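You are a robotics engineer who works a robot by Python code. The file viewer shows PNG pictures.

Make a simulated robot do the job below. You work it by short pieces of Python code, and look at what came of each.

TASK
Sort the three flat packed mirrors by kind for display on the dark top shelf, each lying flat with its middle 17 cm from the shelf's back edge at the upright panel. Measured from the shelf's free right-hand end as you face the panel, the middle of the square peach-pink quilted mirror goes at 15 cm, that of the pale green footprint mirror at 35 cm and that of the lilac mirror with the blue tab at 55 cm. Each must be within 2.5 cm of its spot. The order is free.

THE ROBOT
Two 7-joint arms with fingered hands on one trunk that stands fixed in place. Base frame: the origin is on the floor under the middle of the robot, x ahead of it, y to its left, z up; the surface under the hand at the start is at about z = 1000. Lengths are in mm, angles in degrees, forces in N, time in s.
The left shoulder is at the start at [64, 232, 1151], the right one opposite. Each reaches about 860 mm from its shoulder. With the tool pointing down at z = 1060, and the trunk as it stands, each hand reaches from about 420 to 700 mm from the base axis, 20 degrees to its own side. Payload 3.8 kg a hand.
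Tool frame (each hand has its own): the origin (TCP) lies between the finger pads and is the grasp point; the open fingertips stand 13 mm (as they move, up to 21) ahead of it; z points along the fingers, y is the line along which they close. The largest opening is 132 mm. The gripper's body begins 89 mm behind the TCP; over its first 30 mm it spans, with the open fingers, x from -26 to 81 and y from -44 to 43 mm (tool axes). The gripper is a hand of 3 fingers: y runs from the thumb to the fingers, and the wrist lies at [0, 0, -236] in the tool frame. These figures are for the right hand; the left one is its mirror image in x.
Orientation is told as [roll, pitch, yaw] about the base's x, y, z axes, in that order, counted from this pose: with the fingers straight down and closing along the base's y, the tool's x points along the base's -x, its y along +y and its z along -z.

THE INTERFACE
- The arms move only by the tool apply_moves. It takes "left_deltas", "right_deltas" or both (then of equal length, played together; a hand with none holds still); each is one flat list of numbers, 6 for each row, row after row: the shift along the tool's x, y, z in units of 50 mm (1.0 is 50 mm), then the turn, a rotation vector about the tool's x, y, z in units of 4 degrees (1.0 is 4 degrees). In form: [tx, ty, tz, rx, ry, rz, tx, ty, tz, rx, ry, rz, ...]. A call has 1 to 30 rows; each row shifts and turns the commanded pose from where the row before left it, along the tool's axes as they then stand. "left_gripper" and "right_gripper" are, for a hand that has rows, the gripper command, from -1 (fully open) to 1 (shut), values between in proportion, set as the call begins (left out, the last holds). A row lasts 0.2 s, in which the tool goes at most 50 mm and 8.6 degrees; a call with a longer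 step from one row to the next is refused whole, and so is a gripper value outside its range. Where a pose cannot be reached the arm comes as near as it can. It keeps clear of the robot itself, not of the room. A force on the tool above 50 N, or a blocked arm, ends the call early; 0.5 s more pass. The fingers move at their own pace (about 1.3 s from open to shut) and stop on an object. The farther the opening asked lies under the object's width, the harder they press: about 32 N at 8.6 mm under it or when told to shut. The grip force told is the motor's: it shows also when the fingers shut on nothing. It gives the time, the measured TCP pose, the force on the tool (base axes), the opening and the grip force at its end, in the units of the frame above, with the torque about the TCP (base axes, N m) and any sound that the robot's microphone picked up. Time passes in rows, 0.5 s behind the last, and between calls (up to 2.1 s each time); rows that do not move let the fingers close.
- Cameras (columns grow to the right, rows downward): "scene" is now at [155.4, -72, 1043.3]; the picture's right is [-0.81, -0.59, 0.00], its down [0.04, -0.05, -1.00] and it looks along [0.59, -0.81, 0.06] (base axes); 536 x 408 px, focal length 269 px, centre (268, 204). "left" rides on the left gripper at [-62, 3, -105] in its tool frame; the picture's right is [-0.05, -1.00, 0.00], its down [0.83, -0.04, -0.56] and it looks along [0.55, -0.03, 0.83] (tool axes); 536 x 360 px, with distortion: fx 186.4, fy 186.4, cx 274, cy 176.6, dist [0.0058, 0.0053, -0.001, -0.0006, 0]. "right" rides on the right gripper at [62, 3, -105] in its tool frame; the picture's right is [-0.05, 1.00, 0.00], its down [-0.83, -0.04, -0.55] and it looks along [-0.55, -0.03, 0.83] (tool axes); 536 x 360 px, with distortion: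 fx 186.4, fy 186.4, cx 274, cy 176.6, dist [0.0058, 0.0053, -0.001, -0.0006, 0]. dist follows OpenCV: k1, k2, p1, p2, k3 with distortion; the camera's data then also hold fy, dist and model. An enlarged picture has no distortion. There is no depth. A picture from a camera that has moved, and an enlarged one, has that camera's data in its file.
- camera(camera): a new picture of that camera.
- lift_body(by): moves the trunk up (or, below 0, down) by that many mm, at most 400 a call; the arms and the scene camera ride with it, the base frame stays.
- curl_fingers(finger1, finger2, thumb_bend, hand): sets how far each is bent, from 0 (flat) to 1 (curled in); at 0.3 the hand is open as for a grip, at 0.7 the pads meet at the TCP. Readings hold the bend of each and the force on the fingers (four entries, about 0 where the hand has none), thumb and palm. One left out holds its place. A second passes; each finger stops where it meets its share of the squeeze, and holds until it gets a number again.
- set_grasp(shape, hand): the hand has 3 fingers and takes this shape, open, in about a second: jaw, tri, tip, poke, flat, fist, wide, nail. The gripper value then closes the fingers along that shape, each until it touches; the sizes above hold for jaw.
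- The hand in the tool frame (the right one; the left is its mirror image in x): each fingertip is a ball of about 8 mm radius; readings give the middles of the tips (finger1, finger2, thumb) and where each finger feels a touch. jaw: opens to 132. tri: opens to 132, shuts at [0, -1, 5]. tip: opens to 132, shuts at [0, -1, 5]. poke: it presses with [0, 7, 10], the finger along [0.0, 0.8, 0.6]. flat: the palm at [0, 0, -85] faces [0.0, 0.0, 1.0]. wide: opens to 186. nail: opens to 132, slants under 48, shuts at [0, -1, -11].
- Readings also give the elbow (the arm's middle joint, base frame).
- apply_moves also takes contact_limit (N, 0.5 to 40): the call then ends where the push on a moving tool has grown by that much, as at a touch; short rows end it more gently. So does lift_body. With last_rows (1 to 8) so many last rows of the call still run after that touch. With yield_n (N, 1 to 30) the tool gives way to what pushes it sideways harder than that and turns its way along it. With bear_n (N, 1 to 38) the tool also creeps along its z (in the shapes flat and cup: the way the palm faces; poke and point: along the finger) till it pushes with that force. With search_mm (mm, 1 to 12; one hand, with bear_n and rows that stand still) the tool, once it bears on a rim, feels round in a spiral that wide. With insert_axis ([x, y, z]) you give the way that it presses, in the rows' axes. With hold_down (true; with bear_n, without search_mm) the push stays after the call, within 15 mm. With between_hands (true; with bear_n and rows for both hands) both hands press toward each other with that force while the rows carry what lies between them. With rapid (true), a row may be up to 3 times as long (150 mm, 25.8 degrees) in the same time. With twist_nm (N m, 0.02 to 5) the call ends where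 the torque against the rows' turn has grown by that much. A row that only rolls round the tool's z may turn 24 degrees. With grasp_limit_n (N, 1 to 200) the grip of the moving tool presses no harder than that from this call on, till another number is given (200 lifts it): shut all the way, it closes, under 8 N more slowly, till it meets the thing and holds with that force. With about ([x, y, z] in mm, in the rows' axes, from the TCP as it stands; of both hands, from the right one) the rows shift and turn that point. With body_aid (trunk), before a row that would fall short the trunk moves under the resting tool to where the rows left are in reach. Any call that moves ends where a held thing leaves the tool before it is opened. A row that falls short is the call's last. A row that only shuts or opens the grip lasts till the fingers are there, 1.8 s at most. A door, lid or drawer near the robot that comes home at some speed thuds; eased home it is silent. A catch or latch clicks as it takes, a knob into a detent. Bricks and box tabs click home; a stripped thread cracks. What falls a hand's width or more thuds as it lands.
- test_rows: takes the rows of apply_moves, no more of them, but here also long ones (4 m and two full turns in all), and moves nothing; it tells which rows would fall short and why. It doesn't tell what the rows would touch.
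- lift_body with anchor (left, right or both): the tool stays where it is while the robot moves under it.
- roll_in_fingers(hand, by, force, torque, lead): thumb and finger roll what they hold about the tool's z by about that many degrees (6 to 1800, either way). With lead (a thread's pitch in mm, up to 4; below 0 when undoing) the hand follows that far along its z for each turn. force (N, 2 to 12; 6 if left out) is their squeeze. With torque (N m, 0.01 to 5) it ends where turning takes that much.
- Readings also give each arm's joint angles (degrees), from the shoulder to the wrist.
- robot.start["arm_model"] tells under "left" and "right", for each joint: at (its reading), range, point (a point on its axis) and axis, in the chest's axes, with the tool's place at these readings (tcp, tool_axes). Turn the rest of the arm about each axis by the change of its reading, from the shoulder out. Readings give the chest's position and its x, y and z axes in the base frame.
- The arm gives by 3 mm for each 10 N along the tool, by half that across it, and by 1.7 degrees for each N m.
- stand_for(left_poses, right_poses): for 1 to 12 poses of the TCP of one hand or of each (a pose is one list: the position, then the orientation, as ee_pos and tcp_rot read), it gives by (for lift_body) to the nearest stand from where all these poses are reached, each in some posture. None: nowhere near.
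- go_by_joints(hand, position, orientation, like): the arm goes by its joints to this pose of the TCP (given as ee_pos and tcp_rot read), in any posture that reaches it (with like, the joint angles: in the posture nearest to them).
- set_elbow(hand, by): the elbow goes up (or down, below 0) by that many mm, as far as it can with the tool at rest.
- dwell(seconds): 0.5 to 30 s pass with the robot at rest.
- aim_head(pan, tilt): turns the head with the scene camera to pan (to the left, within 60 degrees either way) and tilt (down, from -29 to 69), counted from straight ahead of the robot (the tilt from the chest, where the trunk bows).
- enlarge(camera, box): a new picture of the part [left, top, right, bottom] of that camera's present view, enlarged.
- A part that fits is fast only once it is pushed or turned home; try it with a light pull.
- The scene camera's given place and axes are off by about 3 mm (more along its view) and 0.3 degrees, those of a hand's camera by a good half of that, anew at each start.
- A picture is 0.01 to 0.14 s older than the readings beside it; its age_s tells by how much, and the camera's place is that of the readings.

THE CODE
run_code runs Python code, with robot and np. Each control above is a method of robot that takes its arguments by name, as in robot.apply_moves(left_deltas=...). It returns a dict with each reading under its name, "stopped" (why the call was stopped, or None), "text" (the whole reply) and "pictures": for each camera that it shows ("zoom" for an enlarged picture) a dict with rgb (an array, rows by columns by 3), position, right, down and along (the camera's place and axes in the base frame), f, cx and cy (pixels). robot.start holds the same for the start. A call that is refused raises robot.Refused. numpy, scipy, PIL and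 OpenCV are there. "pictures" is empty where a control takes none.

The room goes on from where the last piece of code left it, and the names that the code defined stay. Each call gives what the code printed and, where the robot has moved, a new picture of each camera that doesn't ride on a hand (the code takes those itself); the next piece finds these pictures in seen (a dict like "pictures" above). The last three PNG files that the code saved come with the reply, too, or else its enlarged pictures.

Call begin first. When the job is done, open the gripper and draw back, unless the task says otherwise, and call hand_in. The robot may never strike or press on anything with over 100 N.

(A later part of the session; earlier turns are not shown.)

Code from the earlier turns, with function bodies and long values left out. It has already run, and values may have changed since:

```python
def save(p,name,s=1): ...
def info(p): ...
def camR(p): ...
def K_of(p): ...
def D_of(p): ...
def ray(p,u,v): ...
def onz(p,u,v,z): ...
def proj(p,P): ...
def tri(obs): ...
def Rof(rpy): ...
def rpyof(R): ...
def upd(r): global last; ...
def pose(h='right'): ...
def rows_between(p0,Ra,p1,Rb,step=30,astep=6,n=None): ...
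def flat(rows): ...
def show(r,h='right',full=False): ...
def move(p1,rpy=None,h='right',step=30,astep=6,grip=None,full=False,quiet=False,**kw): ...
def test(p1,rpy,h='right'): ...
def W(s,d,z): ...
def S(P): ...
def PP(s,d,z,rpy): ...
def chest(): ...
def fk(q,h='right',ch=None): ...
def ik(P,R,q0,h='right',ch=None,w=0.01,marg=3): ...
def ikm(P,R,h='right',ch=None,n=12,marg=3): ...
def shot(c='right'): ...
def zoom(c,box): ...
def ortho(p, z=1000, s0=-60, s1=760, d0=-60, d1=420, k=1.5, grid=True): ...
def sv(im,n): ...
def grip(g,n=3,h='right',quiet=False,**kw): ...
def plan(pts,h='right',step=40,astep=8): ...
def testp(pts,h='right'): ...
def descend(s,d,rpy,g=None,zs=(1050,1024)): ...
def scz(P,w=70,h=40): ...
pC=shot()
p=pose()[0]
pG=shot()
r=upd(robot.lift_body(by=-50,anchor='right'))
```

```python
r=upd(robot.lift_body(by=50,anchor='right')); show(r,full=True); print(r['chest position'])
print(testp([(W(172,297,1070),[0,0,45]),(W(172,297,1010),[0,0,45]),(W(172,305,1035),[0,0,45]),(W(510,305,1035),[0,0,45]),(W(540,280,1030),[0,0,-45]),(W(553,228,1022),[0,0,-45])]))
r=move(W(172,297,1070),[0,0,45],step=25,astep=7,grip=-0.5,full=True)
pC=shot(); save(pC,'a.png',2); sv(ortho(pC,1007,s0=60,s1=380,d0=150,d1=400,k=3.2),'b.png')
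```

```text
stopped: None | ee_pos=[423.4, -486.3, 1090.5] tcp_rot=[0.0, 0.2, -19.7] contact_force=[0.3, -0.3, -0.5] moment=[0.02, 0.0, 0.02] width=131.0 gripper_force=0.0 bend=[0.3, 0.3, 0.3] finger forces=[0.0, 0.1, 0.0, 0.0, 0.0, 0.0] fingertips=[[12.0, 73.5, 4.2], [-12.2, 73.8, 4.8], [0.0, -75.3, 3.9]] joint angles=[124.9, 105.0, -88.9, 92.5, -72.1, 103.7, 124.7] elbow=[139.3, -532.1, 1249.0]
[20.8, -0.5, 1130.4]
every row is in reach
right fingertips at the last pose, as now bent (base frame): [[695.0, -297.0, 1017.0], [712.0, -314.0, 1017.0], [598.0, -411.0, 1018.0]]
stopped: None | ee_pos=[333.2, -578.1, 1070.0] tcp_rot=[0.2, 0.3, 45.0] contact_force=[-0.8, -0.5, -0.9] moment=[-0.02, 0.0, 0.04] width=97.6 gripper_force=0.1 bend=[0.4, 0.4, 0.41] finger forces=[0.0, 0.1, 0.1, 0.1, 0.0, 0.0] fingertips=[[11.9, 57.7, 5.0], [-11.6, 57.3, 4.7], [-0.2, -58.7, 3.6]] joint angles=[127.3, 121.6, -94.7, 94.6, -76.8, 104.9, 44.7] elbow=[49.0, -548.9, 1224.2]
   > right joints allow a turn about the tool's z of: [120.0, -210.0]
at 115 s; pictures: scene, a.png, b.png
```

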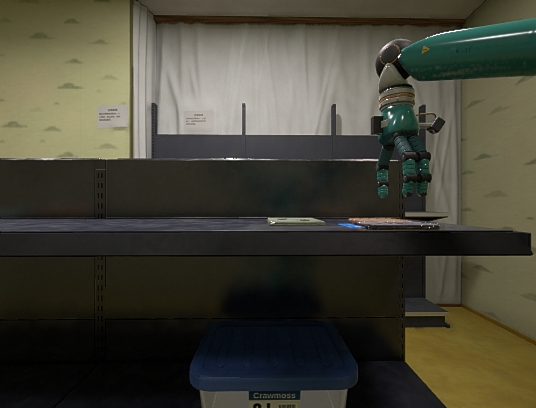

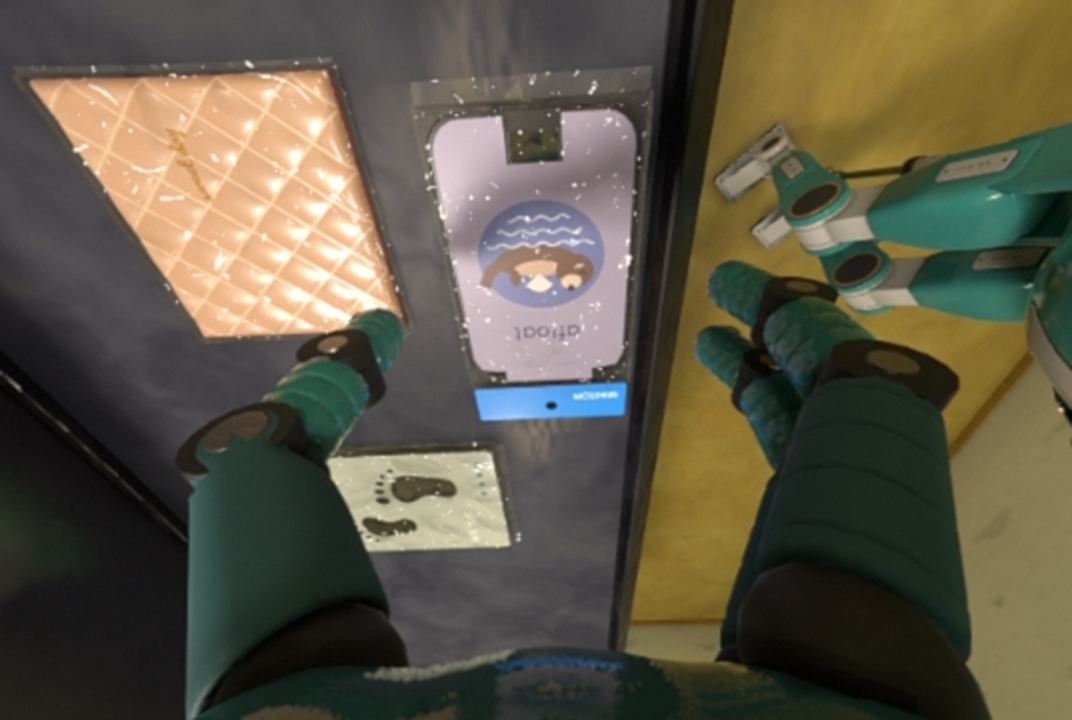

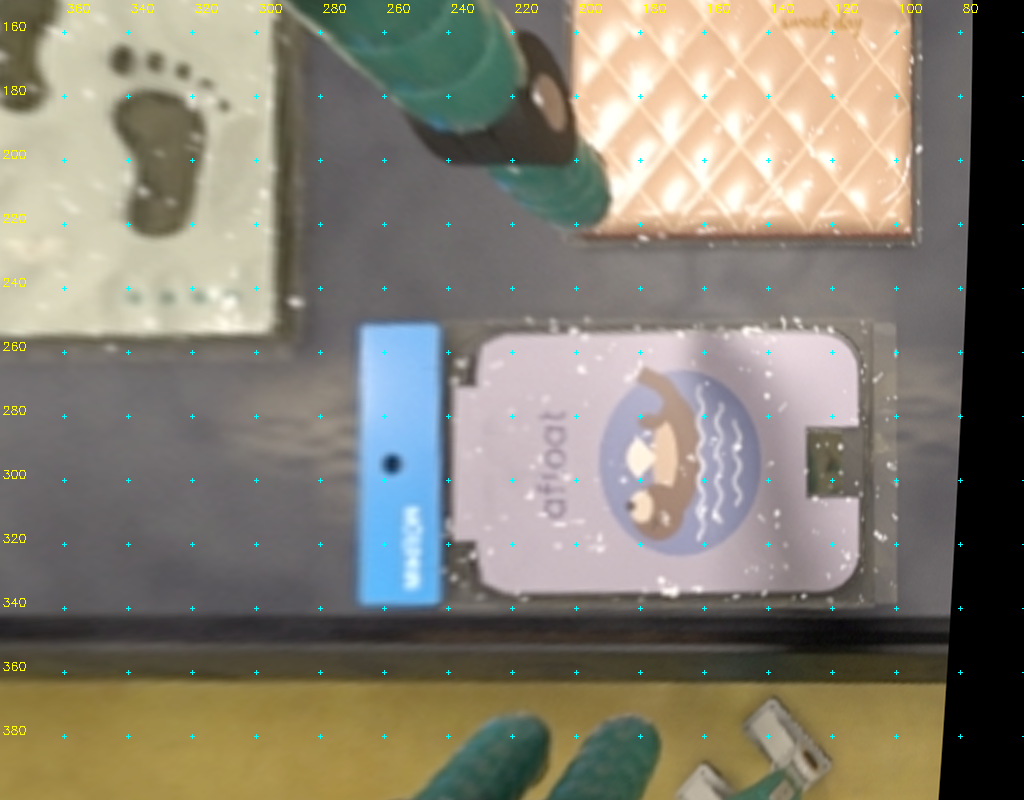

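```python
r=descend(173,297,[0,0,45],zs=(1045,1028,1026))
pC=shot(); save(pC,'a.png',2); save(scz(pose()[0]),'b.png',2)
```

```text
[ 173.80684682  295.57063454 1026.2       ]
stopped: stopped in row 17 (right hand): the force on the tool changed by as much as was asked; the commanded pose now lies on the row's line, as far along as the tool got | ee_pos=[333.9, -577.9, 1013.3] tcp_rot=[-0.1, 0.1, 45.2] contact_force=[0.4, -0.1, 0.4] moment=[-0.01, -0.01, -0.01] width=97.5 gripper_force=0.0 bend=[0.4, 0.4, 0.41] finger forces=[0.1, 0.0, 0.0, 0.0, 0.2, 0.0] fingertips=[[11.9, 57.7, 5.0], [-11.6, 57.3, 4.7], [-0.2, -58.7, 3.6]] joint angles=[121.9, 123.4, -99.8, 99.2, -77.0, 94.0, 44.6] elbow=[39.1, -545.1, 1221.7]
   > right joints allow a turn about the tool's z of: [120.0, -210.0]
   > stopped in row 17 (right hand): the force on the tool changed by as much as was asked; the commanded pose now lies on the row's line, as far along as the tool got
[ 172.2512119   297.40911217 1013.3       ]
at 121 s; pictures: scene, a.png, b.png
```

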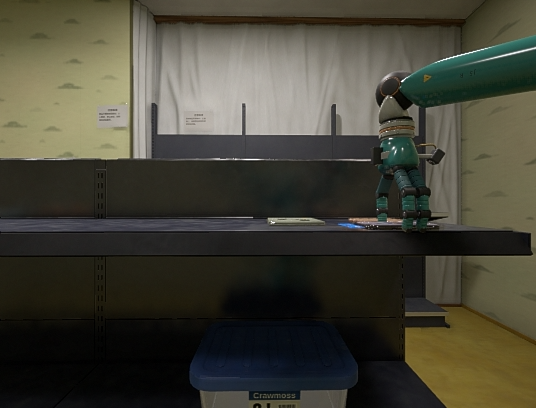

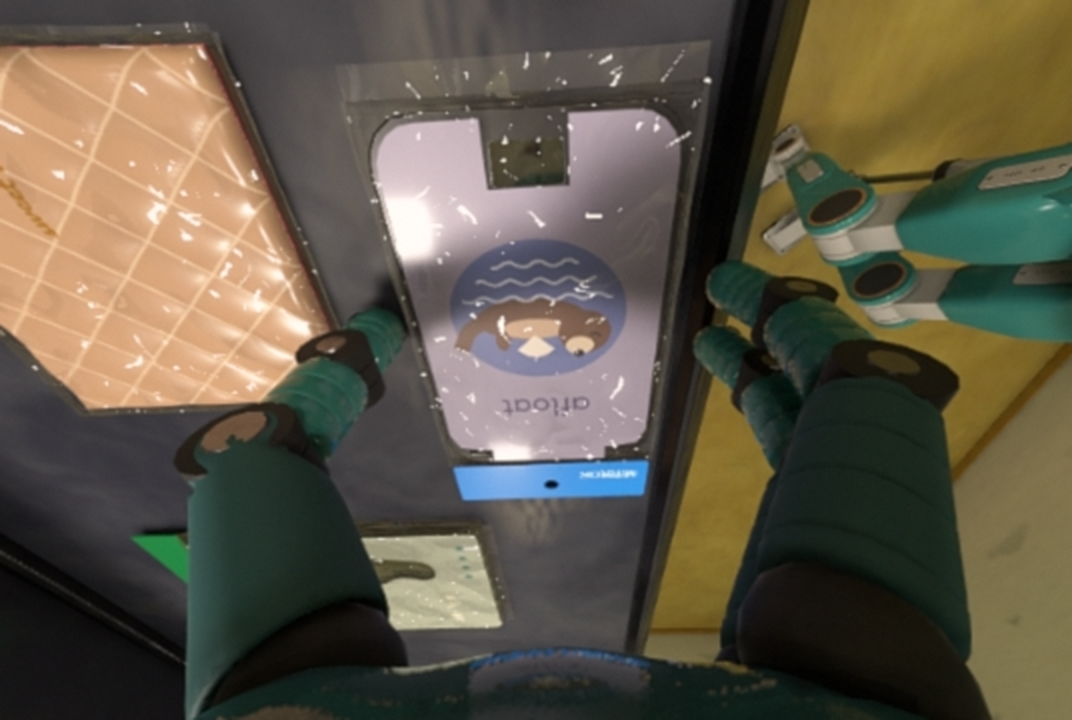

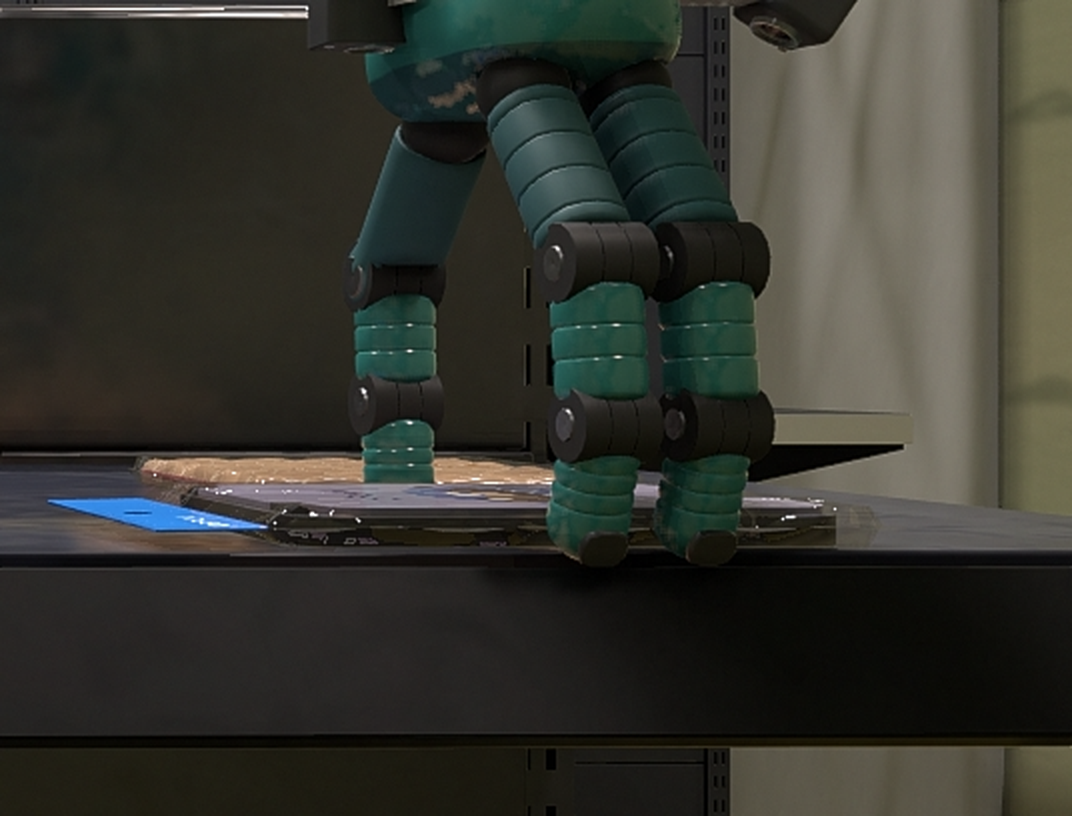

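```python
r=grip(1,6,grasp_limit_n=6)
r=upd(robot.dwell(seconds=1.5)); show(r,full=True)
if r['right_gripper_force']>4.5 and r['right_width']>72:
    r=move(pose()[0]+[0,0,9],None,step=2,full=True)
    r=upd(robot.dwell(seconds=1)); show(r)
pC=shot(); save(pC,'a.png',2); save(scz(pose()[0]),'b.png',2)
```

```text
stopped: None | ee_pos=[334.1, -578.0, 1013.5] tcp_rot=[-0.1, 0.1, 45.2] contact_force=[-0.1, 0.3, 1.0] moment=[-0.04, -0.06, -0.04] width=80.4 gripper_force=5.7 bend=[0.46, 0.46, 0.45] finger forces=[3.2, 2.9, 0.1, 0.0, 6.7, 0.1] fingertips=[[12.3, 46.9, 5.0], [-12.0, 47.0, 4.5], [-0.3, -51.9, 4.0]] joint angles=[122.0, 123.4, -99.8, 99.2, -77.0, 94.0, 44.7] elbow=[39.1, -545.1, 1221.7]
   > right joints allow a turn about the tool's z of: [120.0, -210.0]
stopped: None | ee_pos=[334.1, -578.0, 1013.5] tcp_rot=[-0.1, 0.1, 45.2] contact_force=[0.6, 0.0, 1.3] moment=[-0.06, -0.06, 0.0] width=80.4 gripper_force=5.8 bend=[0.46, 0.46, 0.45] finger forces=[3.2, 2.9, 0.1, 0.1, 6.7, 0.1] fingertips=[[12.3, 46.9, 5.0], [-12.0, 47.0, 4.5], [-0.3, -51.9, 4.0]] joint angles=[122.0, 123.4, -99.8, 99.2, -77.0, 94.0, 44.7] elbow=[39.1, -545.1, 1221.7]
stopped: None | ee_pos=[333.7, -577.3, 1022.5] tcp_rot=[0.0, 0.1, 45.2] contact_force=[0.2, -0.3, -0.9] moment=[0.03, -0.03, 0.0] width=80.4 gripper_force=6.0 bend=[0.46, 0.46, 0.45] finger forces=[3.2, 2.8, 0.0, 0.1, 6.0, 0.0] fingertips=[[12.3, 46.9, 5.0], [-12.0, 47.0, 4.5], [-0.3, -51.9, 4.0]] joint angles=[122.1, 123.2, -98.5, 98.7, -76.7, 95.6, 44.7] elbow=[39.8, -545.6, 1223.0]
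   > right joints allow a turn about the tool's z of: [120.0, -210.0]
stopped: None | ee_pos=[333.8, -577.4, 1022.4] tcp_rot=[0.0, 0.1, 45.2] contact_force=[0.4, 0.4, -0.5] moment=[0.02, 0.0, 0.01] width=80.4 gripper_force=5.9
at 127 s; pictures: scene, a.png, b.png
```

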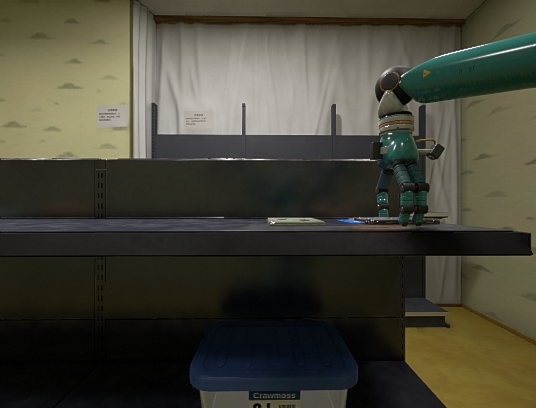

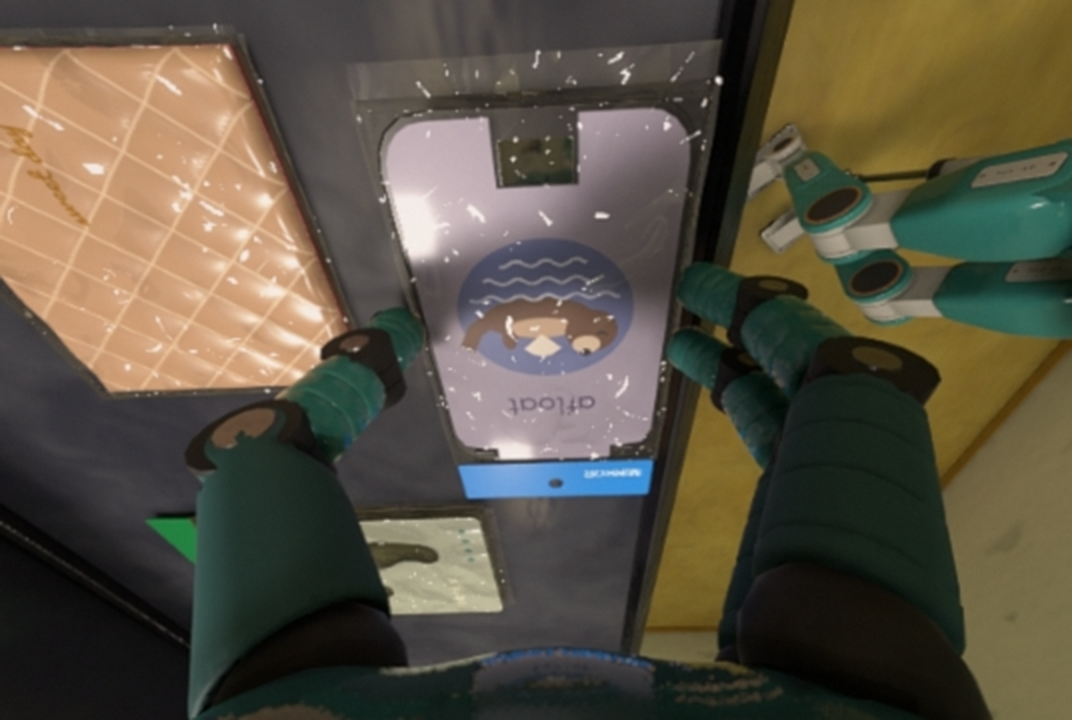

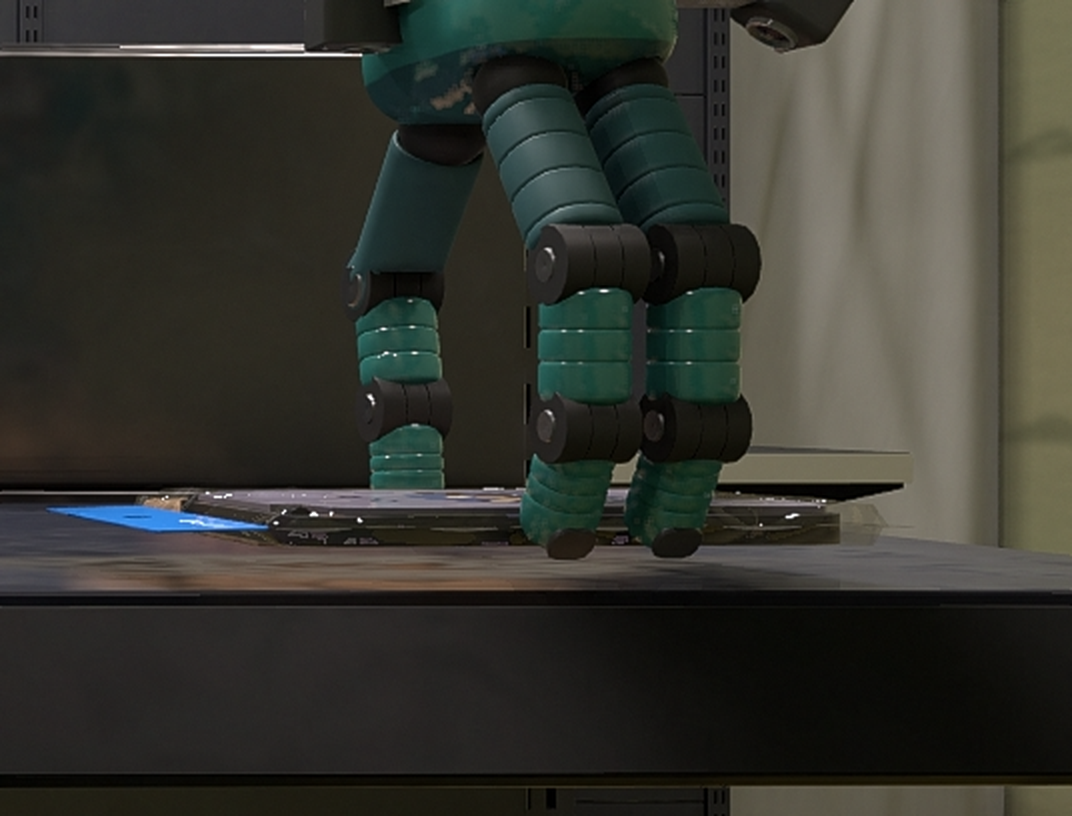

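```python
r=move(W(176,304,1037),[0,0,45],step=4)
pC=shot(); save(scz(pose()[0]),'a.png',2)
if r['right_gripper_force']>4.5 and r['right_width']>72:
    r=move(W(350,304,1037),[0,0,45],step=9)
    save(scz(pose()[0]),'b.png',2)
    if not r['stopped']: r=move(W(520,300,1037),[0,0,45],step=9,full=True)
pC=shot(); save(pC,'c.png',2)
print(testp([(W(535,285,1025),[0,0,45]),(W(545,270,1025),[0,0,-45]),(W(552,225,1022),[0,0,-45]),(W(552,225,1010),[0,0,-45])]))
```

```text
stopped: None | ee_pos=[331.6, -571.0, 1037.0] tcp_rot=[-0.1, 0.1, 45.2] contact_force=[-0.7, -0.6, -0.6] moment=[-0.01, -0.01, 0.02] width=80.4 gripper_force=5.9
   > right joints allow a turn about the tool's z of: [120.0, -210.0]
stopped: None | ee_pos=[457.2, -447.8, 1036.0] tcp_rot=[-0.1, 0.0, 44.6] contact_force=[-0.3, -0.4, -1.4] moment=[0.02, 0.02, -0.01] width=80.4 gripper_force=6.5
   > right joints allow a turn about the tool's z of: [100.0, -230.0]
stopped: None | ee_pos=[575.2, -329.5, 1037.7] tcp_rot=[0.5, -0.1, 45.1] contact_force=[-0.6, 0.0, -1.1] moment=[0.0, 0.01, -0.01] width=80.4 gripper_force=5.6 bend=[0.46, 0.46, 0.45] finger forces=[3.2, 2.6, 0.0, 0.0, 5.9, 0.1] fingertips=[[12.3, 46.9, 5.0], [-12.0, 47.0, 4.5], [-0.3, -51.9, 4.0]] joint angles=[122.7, 71.3, -95.6, 72.5, -68.5, 91.3, 70.2] elbow=[296.1, -434.6, 1258.8]
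   > right joints allow a turn about the tool's z of: [100.0, -240.0]
every row is in reach
right fingertips at the last pose, as now bent (base frame): [[679.0, -319.0, 1006.0], [696.0, -336.0, 1006.0], [618.0, -397.0, 1007.0]]
at 137 s; pictures: scene, a.png, b.png, c.png
```

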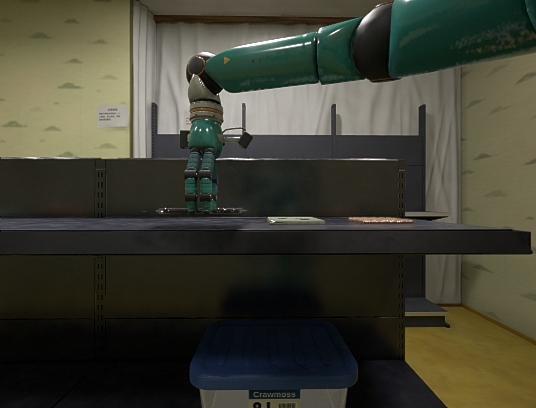

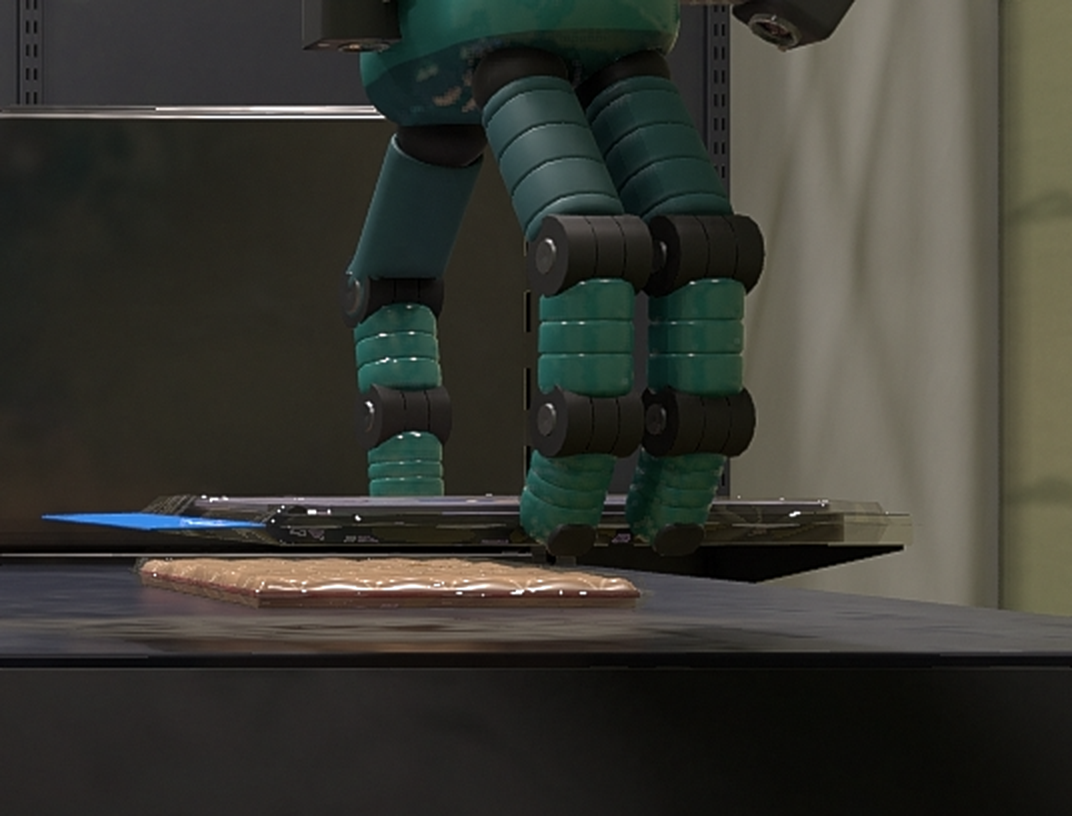

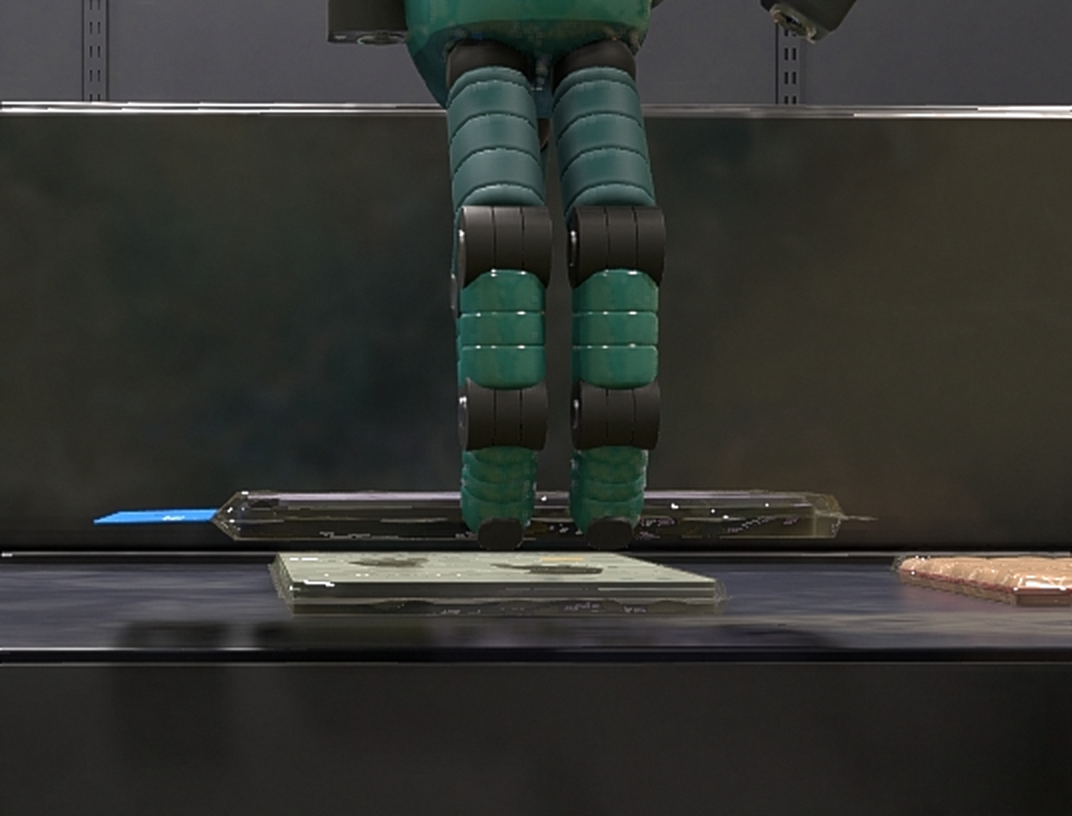

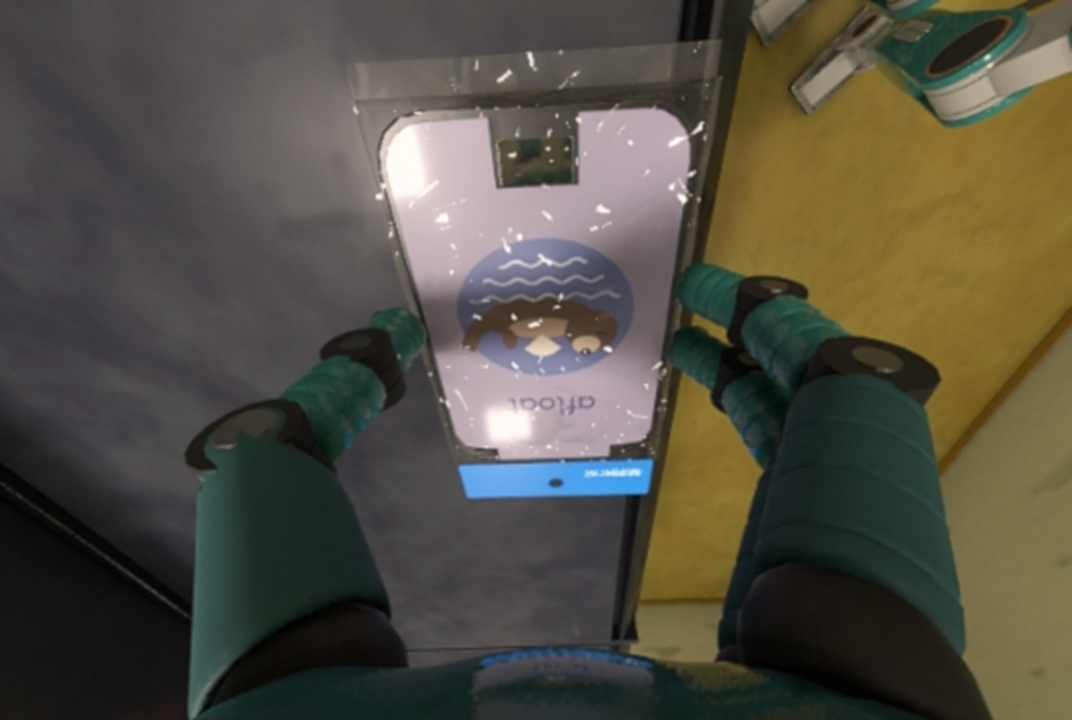

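```python
r=move(W(538,280,1026),[0,0,45],step=6)
r=move(W(545,265,1026),[0,0,-45],astep=4,full=True)
print(testp([(W(552,222,1023),[0,0,-45]),(W(552,222,1010),[0,0,-45])]))
if not r['stopped']: r=move(W(552,222,1023),[0,0,-45],step=6,full=True)
print(S(pose()[0]))
pC=shot(); save(pC,'a.png',2); sv(ortho(pC,1017,s0=390,s1=710,d0=80,d1=330,k=3.2),'b.png'); save(scz(pose()[0]),'c.png',2)
```

```text
stopped: None | ee_pos=[606.9, -330.9, 1027.1] tcp_rot=[0.1, -0.1, 45.0] contact_force=[0.4, 0.5, -1.1] moment=[0.02, 0.01, -0.05] width=80.4 gripper_force=6.1
   > right joints allow a turn about the tool's z of: [110.0, -240.0]
stopped: None | ee_pos=[618.1, -339.0, 1027.0] tcp_rot=[-0.2, -0.2, -44.7] contact_force=[0.2, -0.7, -0.8] moment=[-0.01, 0.0, -0.01] width=80.4 gripper_force=6.4 bend=[0.46, 0.46, 0.45] finger forces=[3.2, 2.8, 0.0, 0.0, 5.9, 0.1] fingertips=[[12.3, 46.9, 5.0], [-12.0, 47.0, 4.5], [-0.3, -51.9, 4.0]] joint angles=[121.6, 62.1, -101.7, 56.0, -65.6, 89.4, 150.9] elbow=[325.7, -394.7, 1257.3]
   > right joints allow a turn about the tool's z of: [20.0, -320.0]
every row is in reach
right fingertips at the last pose, as now bent (base frame): [[682.0, -320.0, 1005.0], [699.0, -337.0, 1005.0], [620.0, -399.0, 1006.0]]
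stopped: None | ee_pos=[655.8, -360.9, 1022.8] tcp_rot=[-0.2, -0.2, -45.2] contact_force=[-0.1, 0.4, -1.1] moment=[0.03, 0.0, -0.02] width=80.4 gripper_force=6.0 bend=[0.46, 0.46, 0.45] finger forces=[3.2, 2.9, 0.0, 0.0, 5.9, 0.0] fingertips=[[12.3, 46.9, 5.0], [-12.0, 47.0, 4.5], [-0.3, -51.9, 4.0]] joint angles=[117.5, 50.7, -100.9, 29.3, -65.1, 93.9, 137.1] elbow=[359.1, -345.7, 1229.3]
   > right joints allow a turn about the tool's z of: [30.0, -310.0]
[ 553.31105628  223.23361082 1022.8       ]
at 146 s; pictures: scene, a.png, b.png, c.png
```

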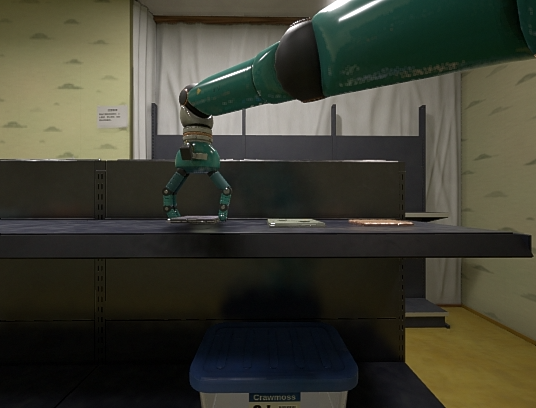

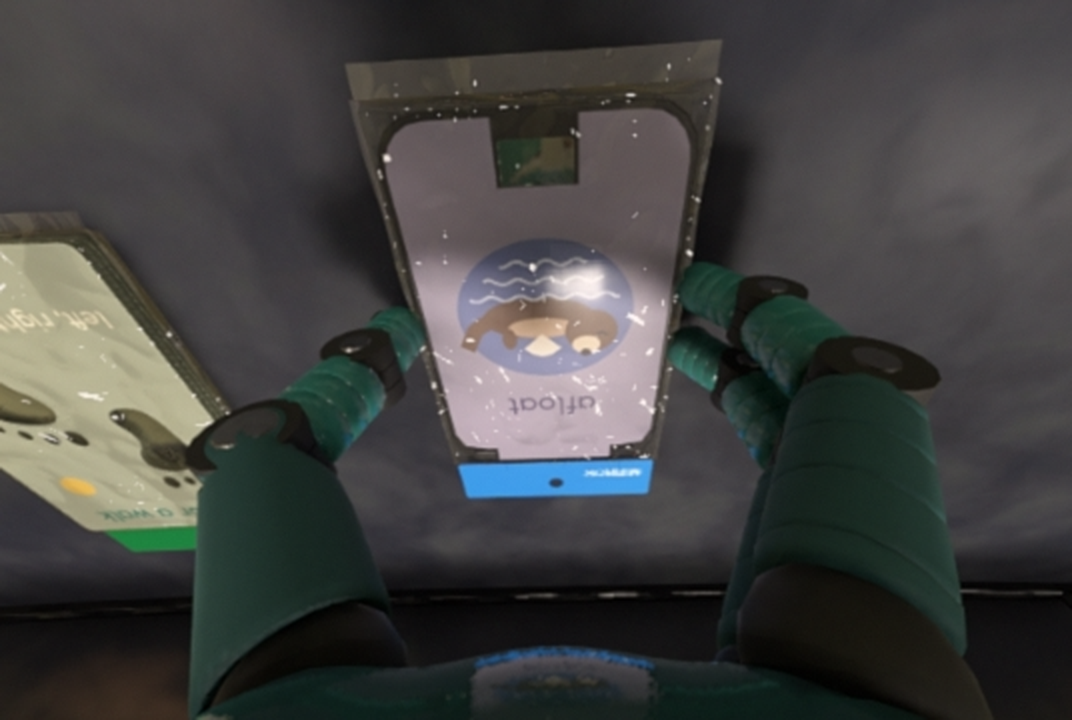

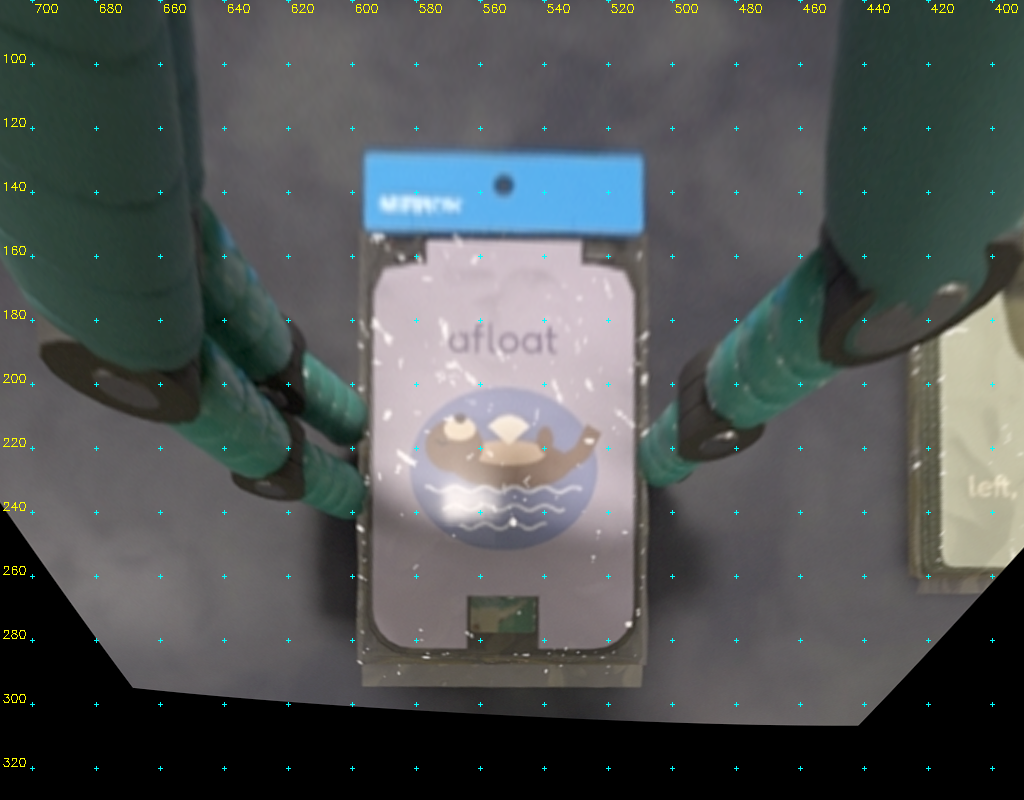

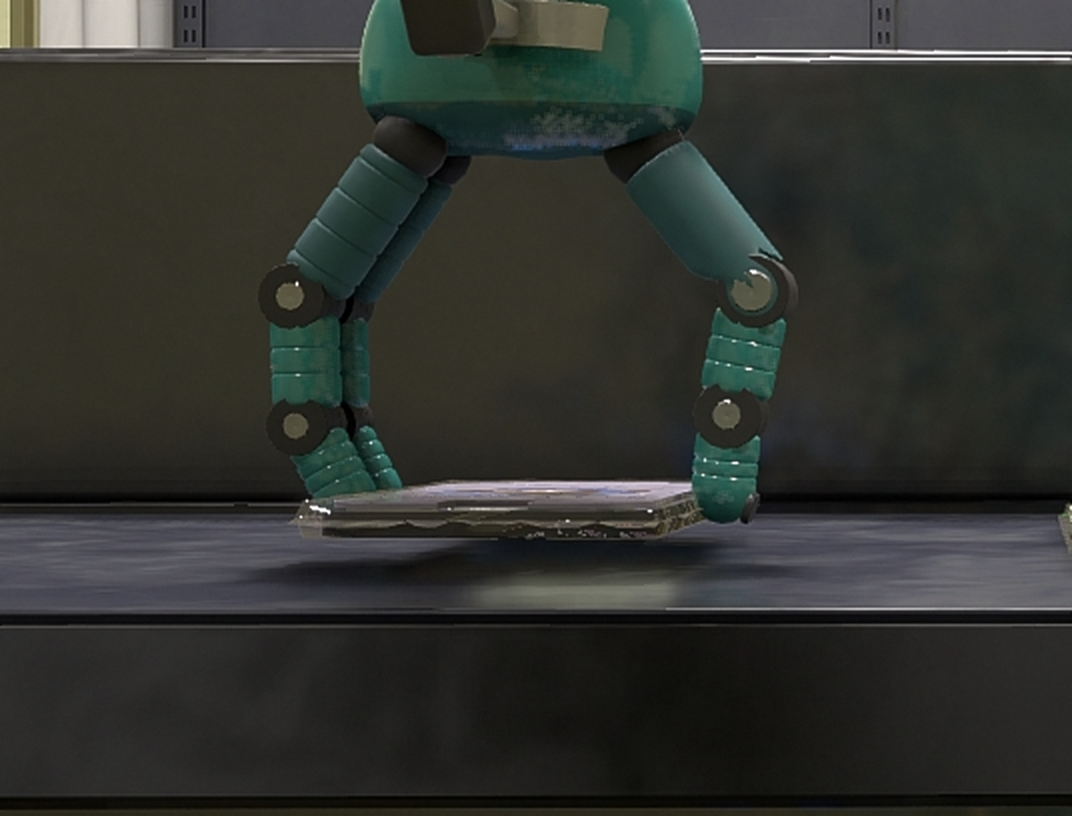

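```python
r=move(W(550,221,1021),[0,0,-45],step=3)
p=pose()[0]
r=move([p[0],p[1],1009],[0,0,-45],step=1.0,contact_limit=2.0,full=True)
r=grip(-0.62,5)
p=pose()[0]
r=move([p[0],p[1],1020],[0,0,-45],step=3)
r=move(W(550,255,1022),[0,-4,-45],step=6)
print(testp([(W(550,255,1012),[0,-4,-45]),(W(550,210,1014),[0,-4,-45]),(W(550,210,1035),[0,-4,-45])]))
pC=shot(); save(pC,'a.png',2); sv(ortho(pC,1008,s0=390,s1=710,d0=80,d1=330,k=3.2),'b.png'); save(scz(pose()[0]),'c.png',2)
```

```text
stopped: None | ee_pos=[656.6, -364.8, 1021.6] tcp_rot=[0.4, 0.3, -45.1] contact_force=[0.3, -0.8, -0.9] moment=[-0.05, 0.0, 0.03] width=80.4 gripper_force=6.2
   > right joints allow a turn about the tool's z of: [30.0, -310.0]
stopped: stopped in row 10 (right hand): the force on the tool changed by as much as was asked; the commanded pose now lies on the row's line, as far along as the tool got | ee_pos=[656.8, -364.6, 1014.5] tcp_rot=[0.3, 0.2, -45.0] contact_force=[-0.5, -0.6, -0.3] moment=[0.05, -0.05, -0.02] width=80.3 gripper_force=6.3 bend=[0.46, 0.46, 0.45] finger forces=[3.1, 4.0, 0.1, 0.0, 6.2, 0.0] fingertips=[[12.3, 46.9, 5.0], [-12.0, 47.0, 4.5], [-0.3, -51.9, 4.0]] joint angles=[116.5, 51.6, -100.5, 30.4, -64.8, 92.8, 136.9] elbow=[357.9, -351.1, 1222.0]
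   > right joints allow a turn about the tool's z of: [30.0, -310.0]
   > stopped in row 10 (right hand): the force on the tool changed by as much as was asked; the commanded pose now lies on the row's line, as far along as the tool got
stopped: None | ee_pos=[656.7, -364.4, 1014.5] tcp_rot=[0.2, 0.2, -45.0] contact_force=[0.2, 0.4, 1.0] moment=[0.04, -0.02, -0.03] width=106.0 gripper_force=0.1 bend=[0.38, 0.38, 0.38] finger forces=[0.0, 0.1, 0.0, 0.0, 0.0, 0.1] fingertips=[[12.1, 61.4, 4.6], [-11.8, 62.1, 4.6], [0.3, -61.7, 4.2]] joint angles=[116.5, 51.5, -100.6, 30.3, -64.8, 92.9, 136.8] elbow=[359.4, -347.8, 1222.1]
   > right joints allow a turn about the tool's z of: [30.0, -310.0]
stopped: None | ee_pos=[656.4, -366.4, 1019.8] tcp_rot=[-0.2, -0.4, -44.9] contact_force=[-0.2, -0.9, -0.1] moment=[0.0, 0.0, -0.01] width=106.0 gripper_force=0.1
   > right joints allow a turn about the tool's z of: [30.0, -310.0]
stopped: None | ee_pos=[631.6, -340.1, 1022.0] tcp_rot=[-0.1, -3.7, -44.9] contact_force=[0.3, 0.6, -0.9] moment=[-0.01, -0.02, -0.01] width=106.0 gripper_force=0.0
   > right joints allow a turn about the tool's z of: [20.0, -320.0]
every row is in reach
right fingertips at the last pose, as now bent (base frame): [[696.0, -322.0, 1029.0], [714.0, -338.0, 1030.0], [618.0, -417.0, 1030.0]]
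at 154 s; pictures: scene, a.png, b.png, c.png
```

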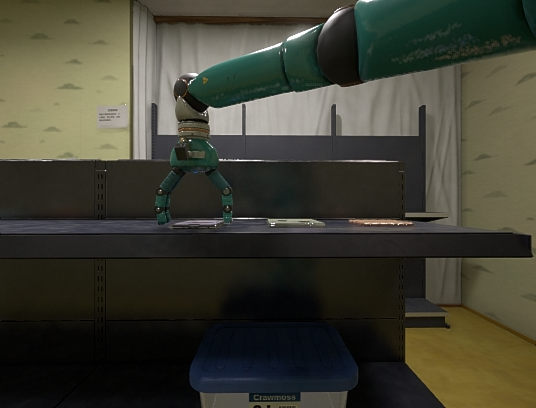

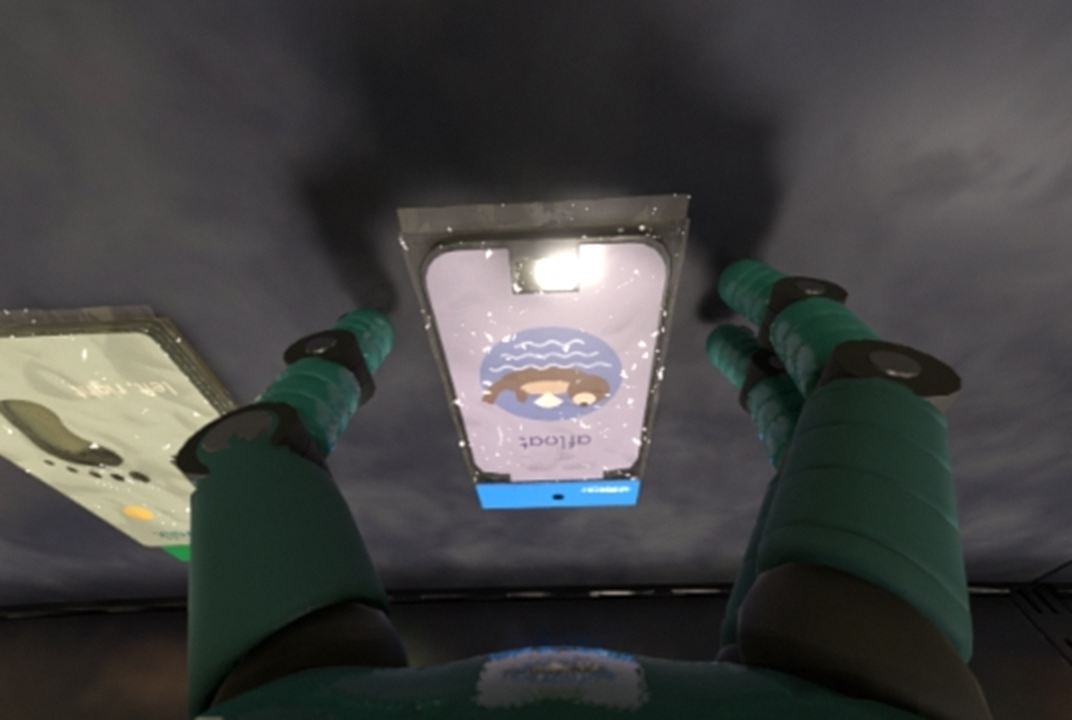

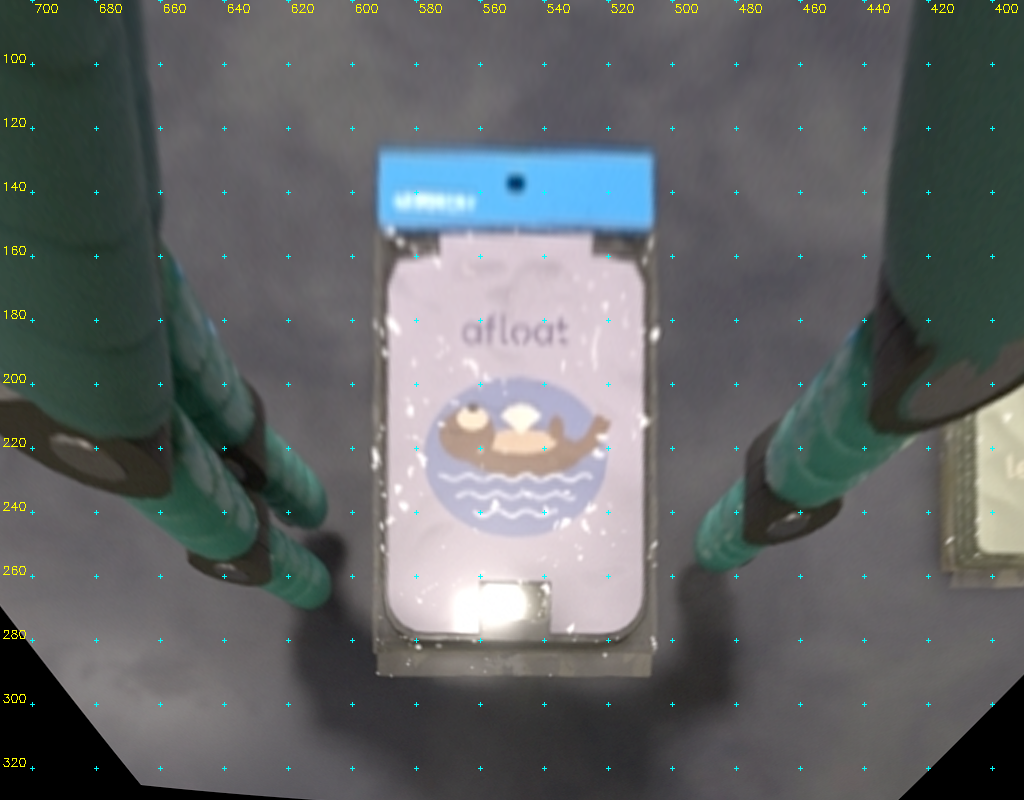

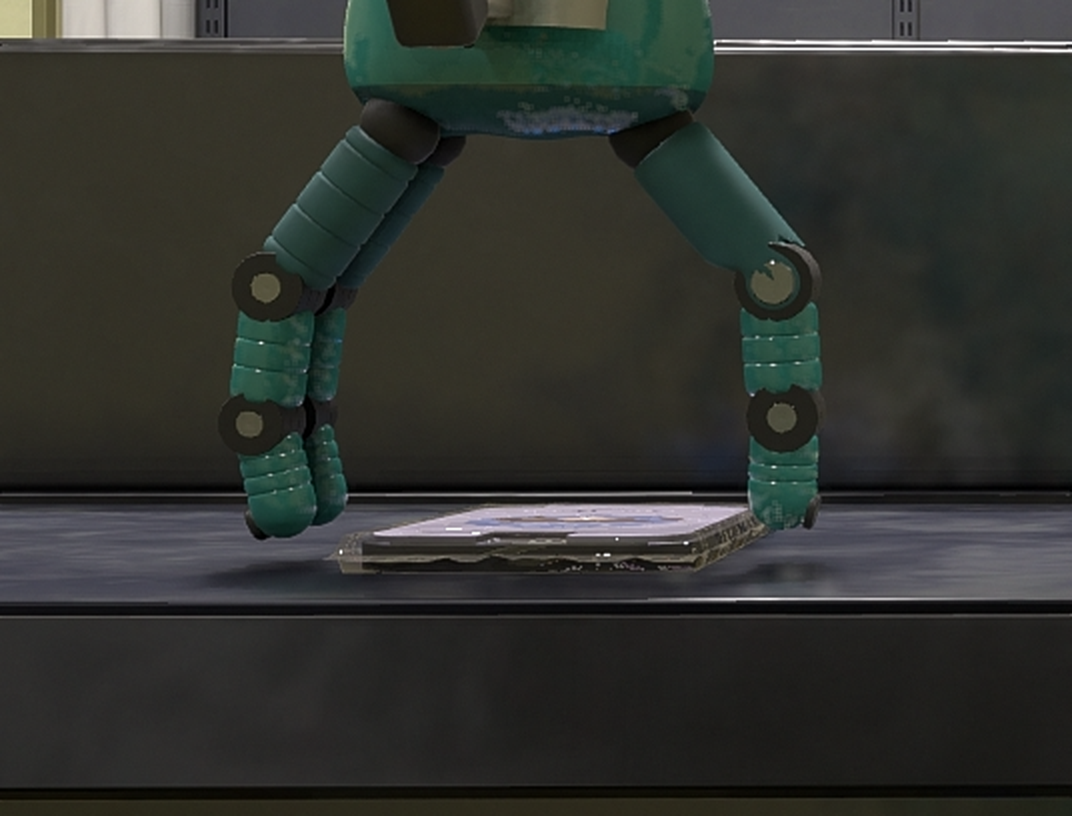

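```python
r=move(W(550.5,253,1020),[0,-3,-45],step=3,quiet=True)
r=move(W(550.5,253,1006),[0,-3,-45],step=1.0,contact_limit=1.5,full=True)
r=grip(1,6,grasp_limit_n=6)
r=upd(robot.dwell(seconds=1.5)); show(r,full=True)
p=pose()[0]; s_=S(p); print(s_)
if r['right_gripper_force']>4.5 and r['right_width']>72:
    r=move(p+[0,0,4],None,step=1.5)
    r=move(W(s_[0],s_[1]-42,pose()[0][2]),None,step=3,contact_limit=6,full=True)
print(S(pose()[0]))
pC=shot(); save(pC,'a.png',2); sv(ortho(pC,1010,s0=390,s1=710,d0=40,d1=290,k=3.2),'b.png'); save(scz(pose()[0]),'c.png',2)
```

```text
stopped: stopped in row 7 (right hand): the force on the tool changed by as much as was asked; the commanded pose now lies on the row's line, as far along as the tool got | ee_pos=[631.5, -342.1, 1014.4] tcp_rot=[-0.1, -3.1, -45.0] contact_force=[0.1, -0.2, 0.2] moment=[0.01, 0.03, 0.01] width=106.0 gripper_force=0.1 bend=[0.38, 0.38, 0.38] finger forces=[0.4, 0.1, 0.0, 0.1, 0.2, 0.0] fingertips=[[12.1, 61.4, 4.6], [-11.8, 62.1, 4.6], [0.3, -61.7, 4.2]] joint angles=[120.5, 61.2, -101.8, 55.9, -68.0, 86.3, 151.7] elbow=[331.1, -391.1, 1249.7]
   > right joints allow a turn about the tool's z of: [20.0, -320.0]
   > stopped in row 7 (right hand): the force on the tool changed by as much as was asked; the commanded pose now lies on the row's line, as far along as the tool got
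stopped: None | ee_pos=[631.7, -341.1, 1014.9] tcp_rot=[-0.1, -3.1, -45.0] contact_force=[0.0, -0.1, 1.4] moment=[0.06, -0.01, -0.03] width=78.8 gripper_force=6.3 bend=[0.47, 0.47, 0.45] finger forces=[4.2, 3.1, 0.1, 0.1, 6.3, 0.1] fingertips=[[12.3, 46.0, 4.8], [-12.0, 46.5, 5.9], [-0.3, -52.2, 4.3]] joint angles=[120.5, 61.2, -101.8, 55.9, -68.0, 86.4, 151.7] elbow=[331.1, -391.1, 1249.7]
   > right joints allow a turn about the tool's z of: [20.0, -320.0]
stopped: None | ee_pos=[631.7, -341.1, 1014.9] tcp_rot=[-0.1, -3.1, -45.0] contact_force=[0.5, 0.4, 1.8] moment=[0.05, 0.03, -0.02] width=78.8 gripper_force=5.9 bend=[0.47, 0.47, 0.45] finger forces=[4.1, 3.2, 0.0, 0.0, 6.1, 0.1] fingertips=[[12.3, 46.0, 4.8], [-12.0, 46.5, 5.9], [-0.3, -52.2, 4.3]] joint angles=[120.5, 61.2, -101.8, 55.9, -68.0, 86.4, 151.7] elbow=[331.1, -391.1, 1249.7]
[ 550.27049712  254.27559851 1014.9       ]
stopped: None | ee_pos=[631.3, -340.0, 1019.7] tcp_rot=[-0.3, -3.2, -44.9] contact_force=[0.3, 1.1, 3.1] moment=[-0.12, 0.15, 0.04] width=70.2 gripper_force=5.6
   > right joints allow a turn about the tool's z of: [20.0, -320.0]
stopped: None | ee_pos=[662.8, -372.9, 1020.6] tcp_rot=[-0.2, -3.1, -45.0] contact_force=[-0.8, 0.4, 3.1] moment=[-0.14, 0.19, -0.01] width=68.8 gripper_force=5.5 bend=[0.5, 0.5, 0.48] finger forces=[3.0, 2.5, 0.0, 0.0, 8.3, 0.0] fingertips=[[12.1, 39.8, 5.2], [-12.3, 40.4, 5.2], [0.0, -46.6, 3.7]] joint angles=[117.4, 52.2, -100.9, 31.9, -67.3, 91.1, 137.8] elbow=[356.1, -352.3, 1229.6]
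   > right joints allow a turn about the tool's z of: [30.0, -310.0]
[ 549.77552237  209.79858198 1020.6       ]
at 164 s; pictures: scene, a.png, b.png, c.png
```

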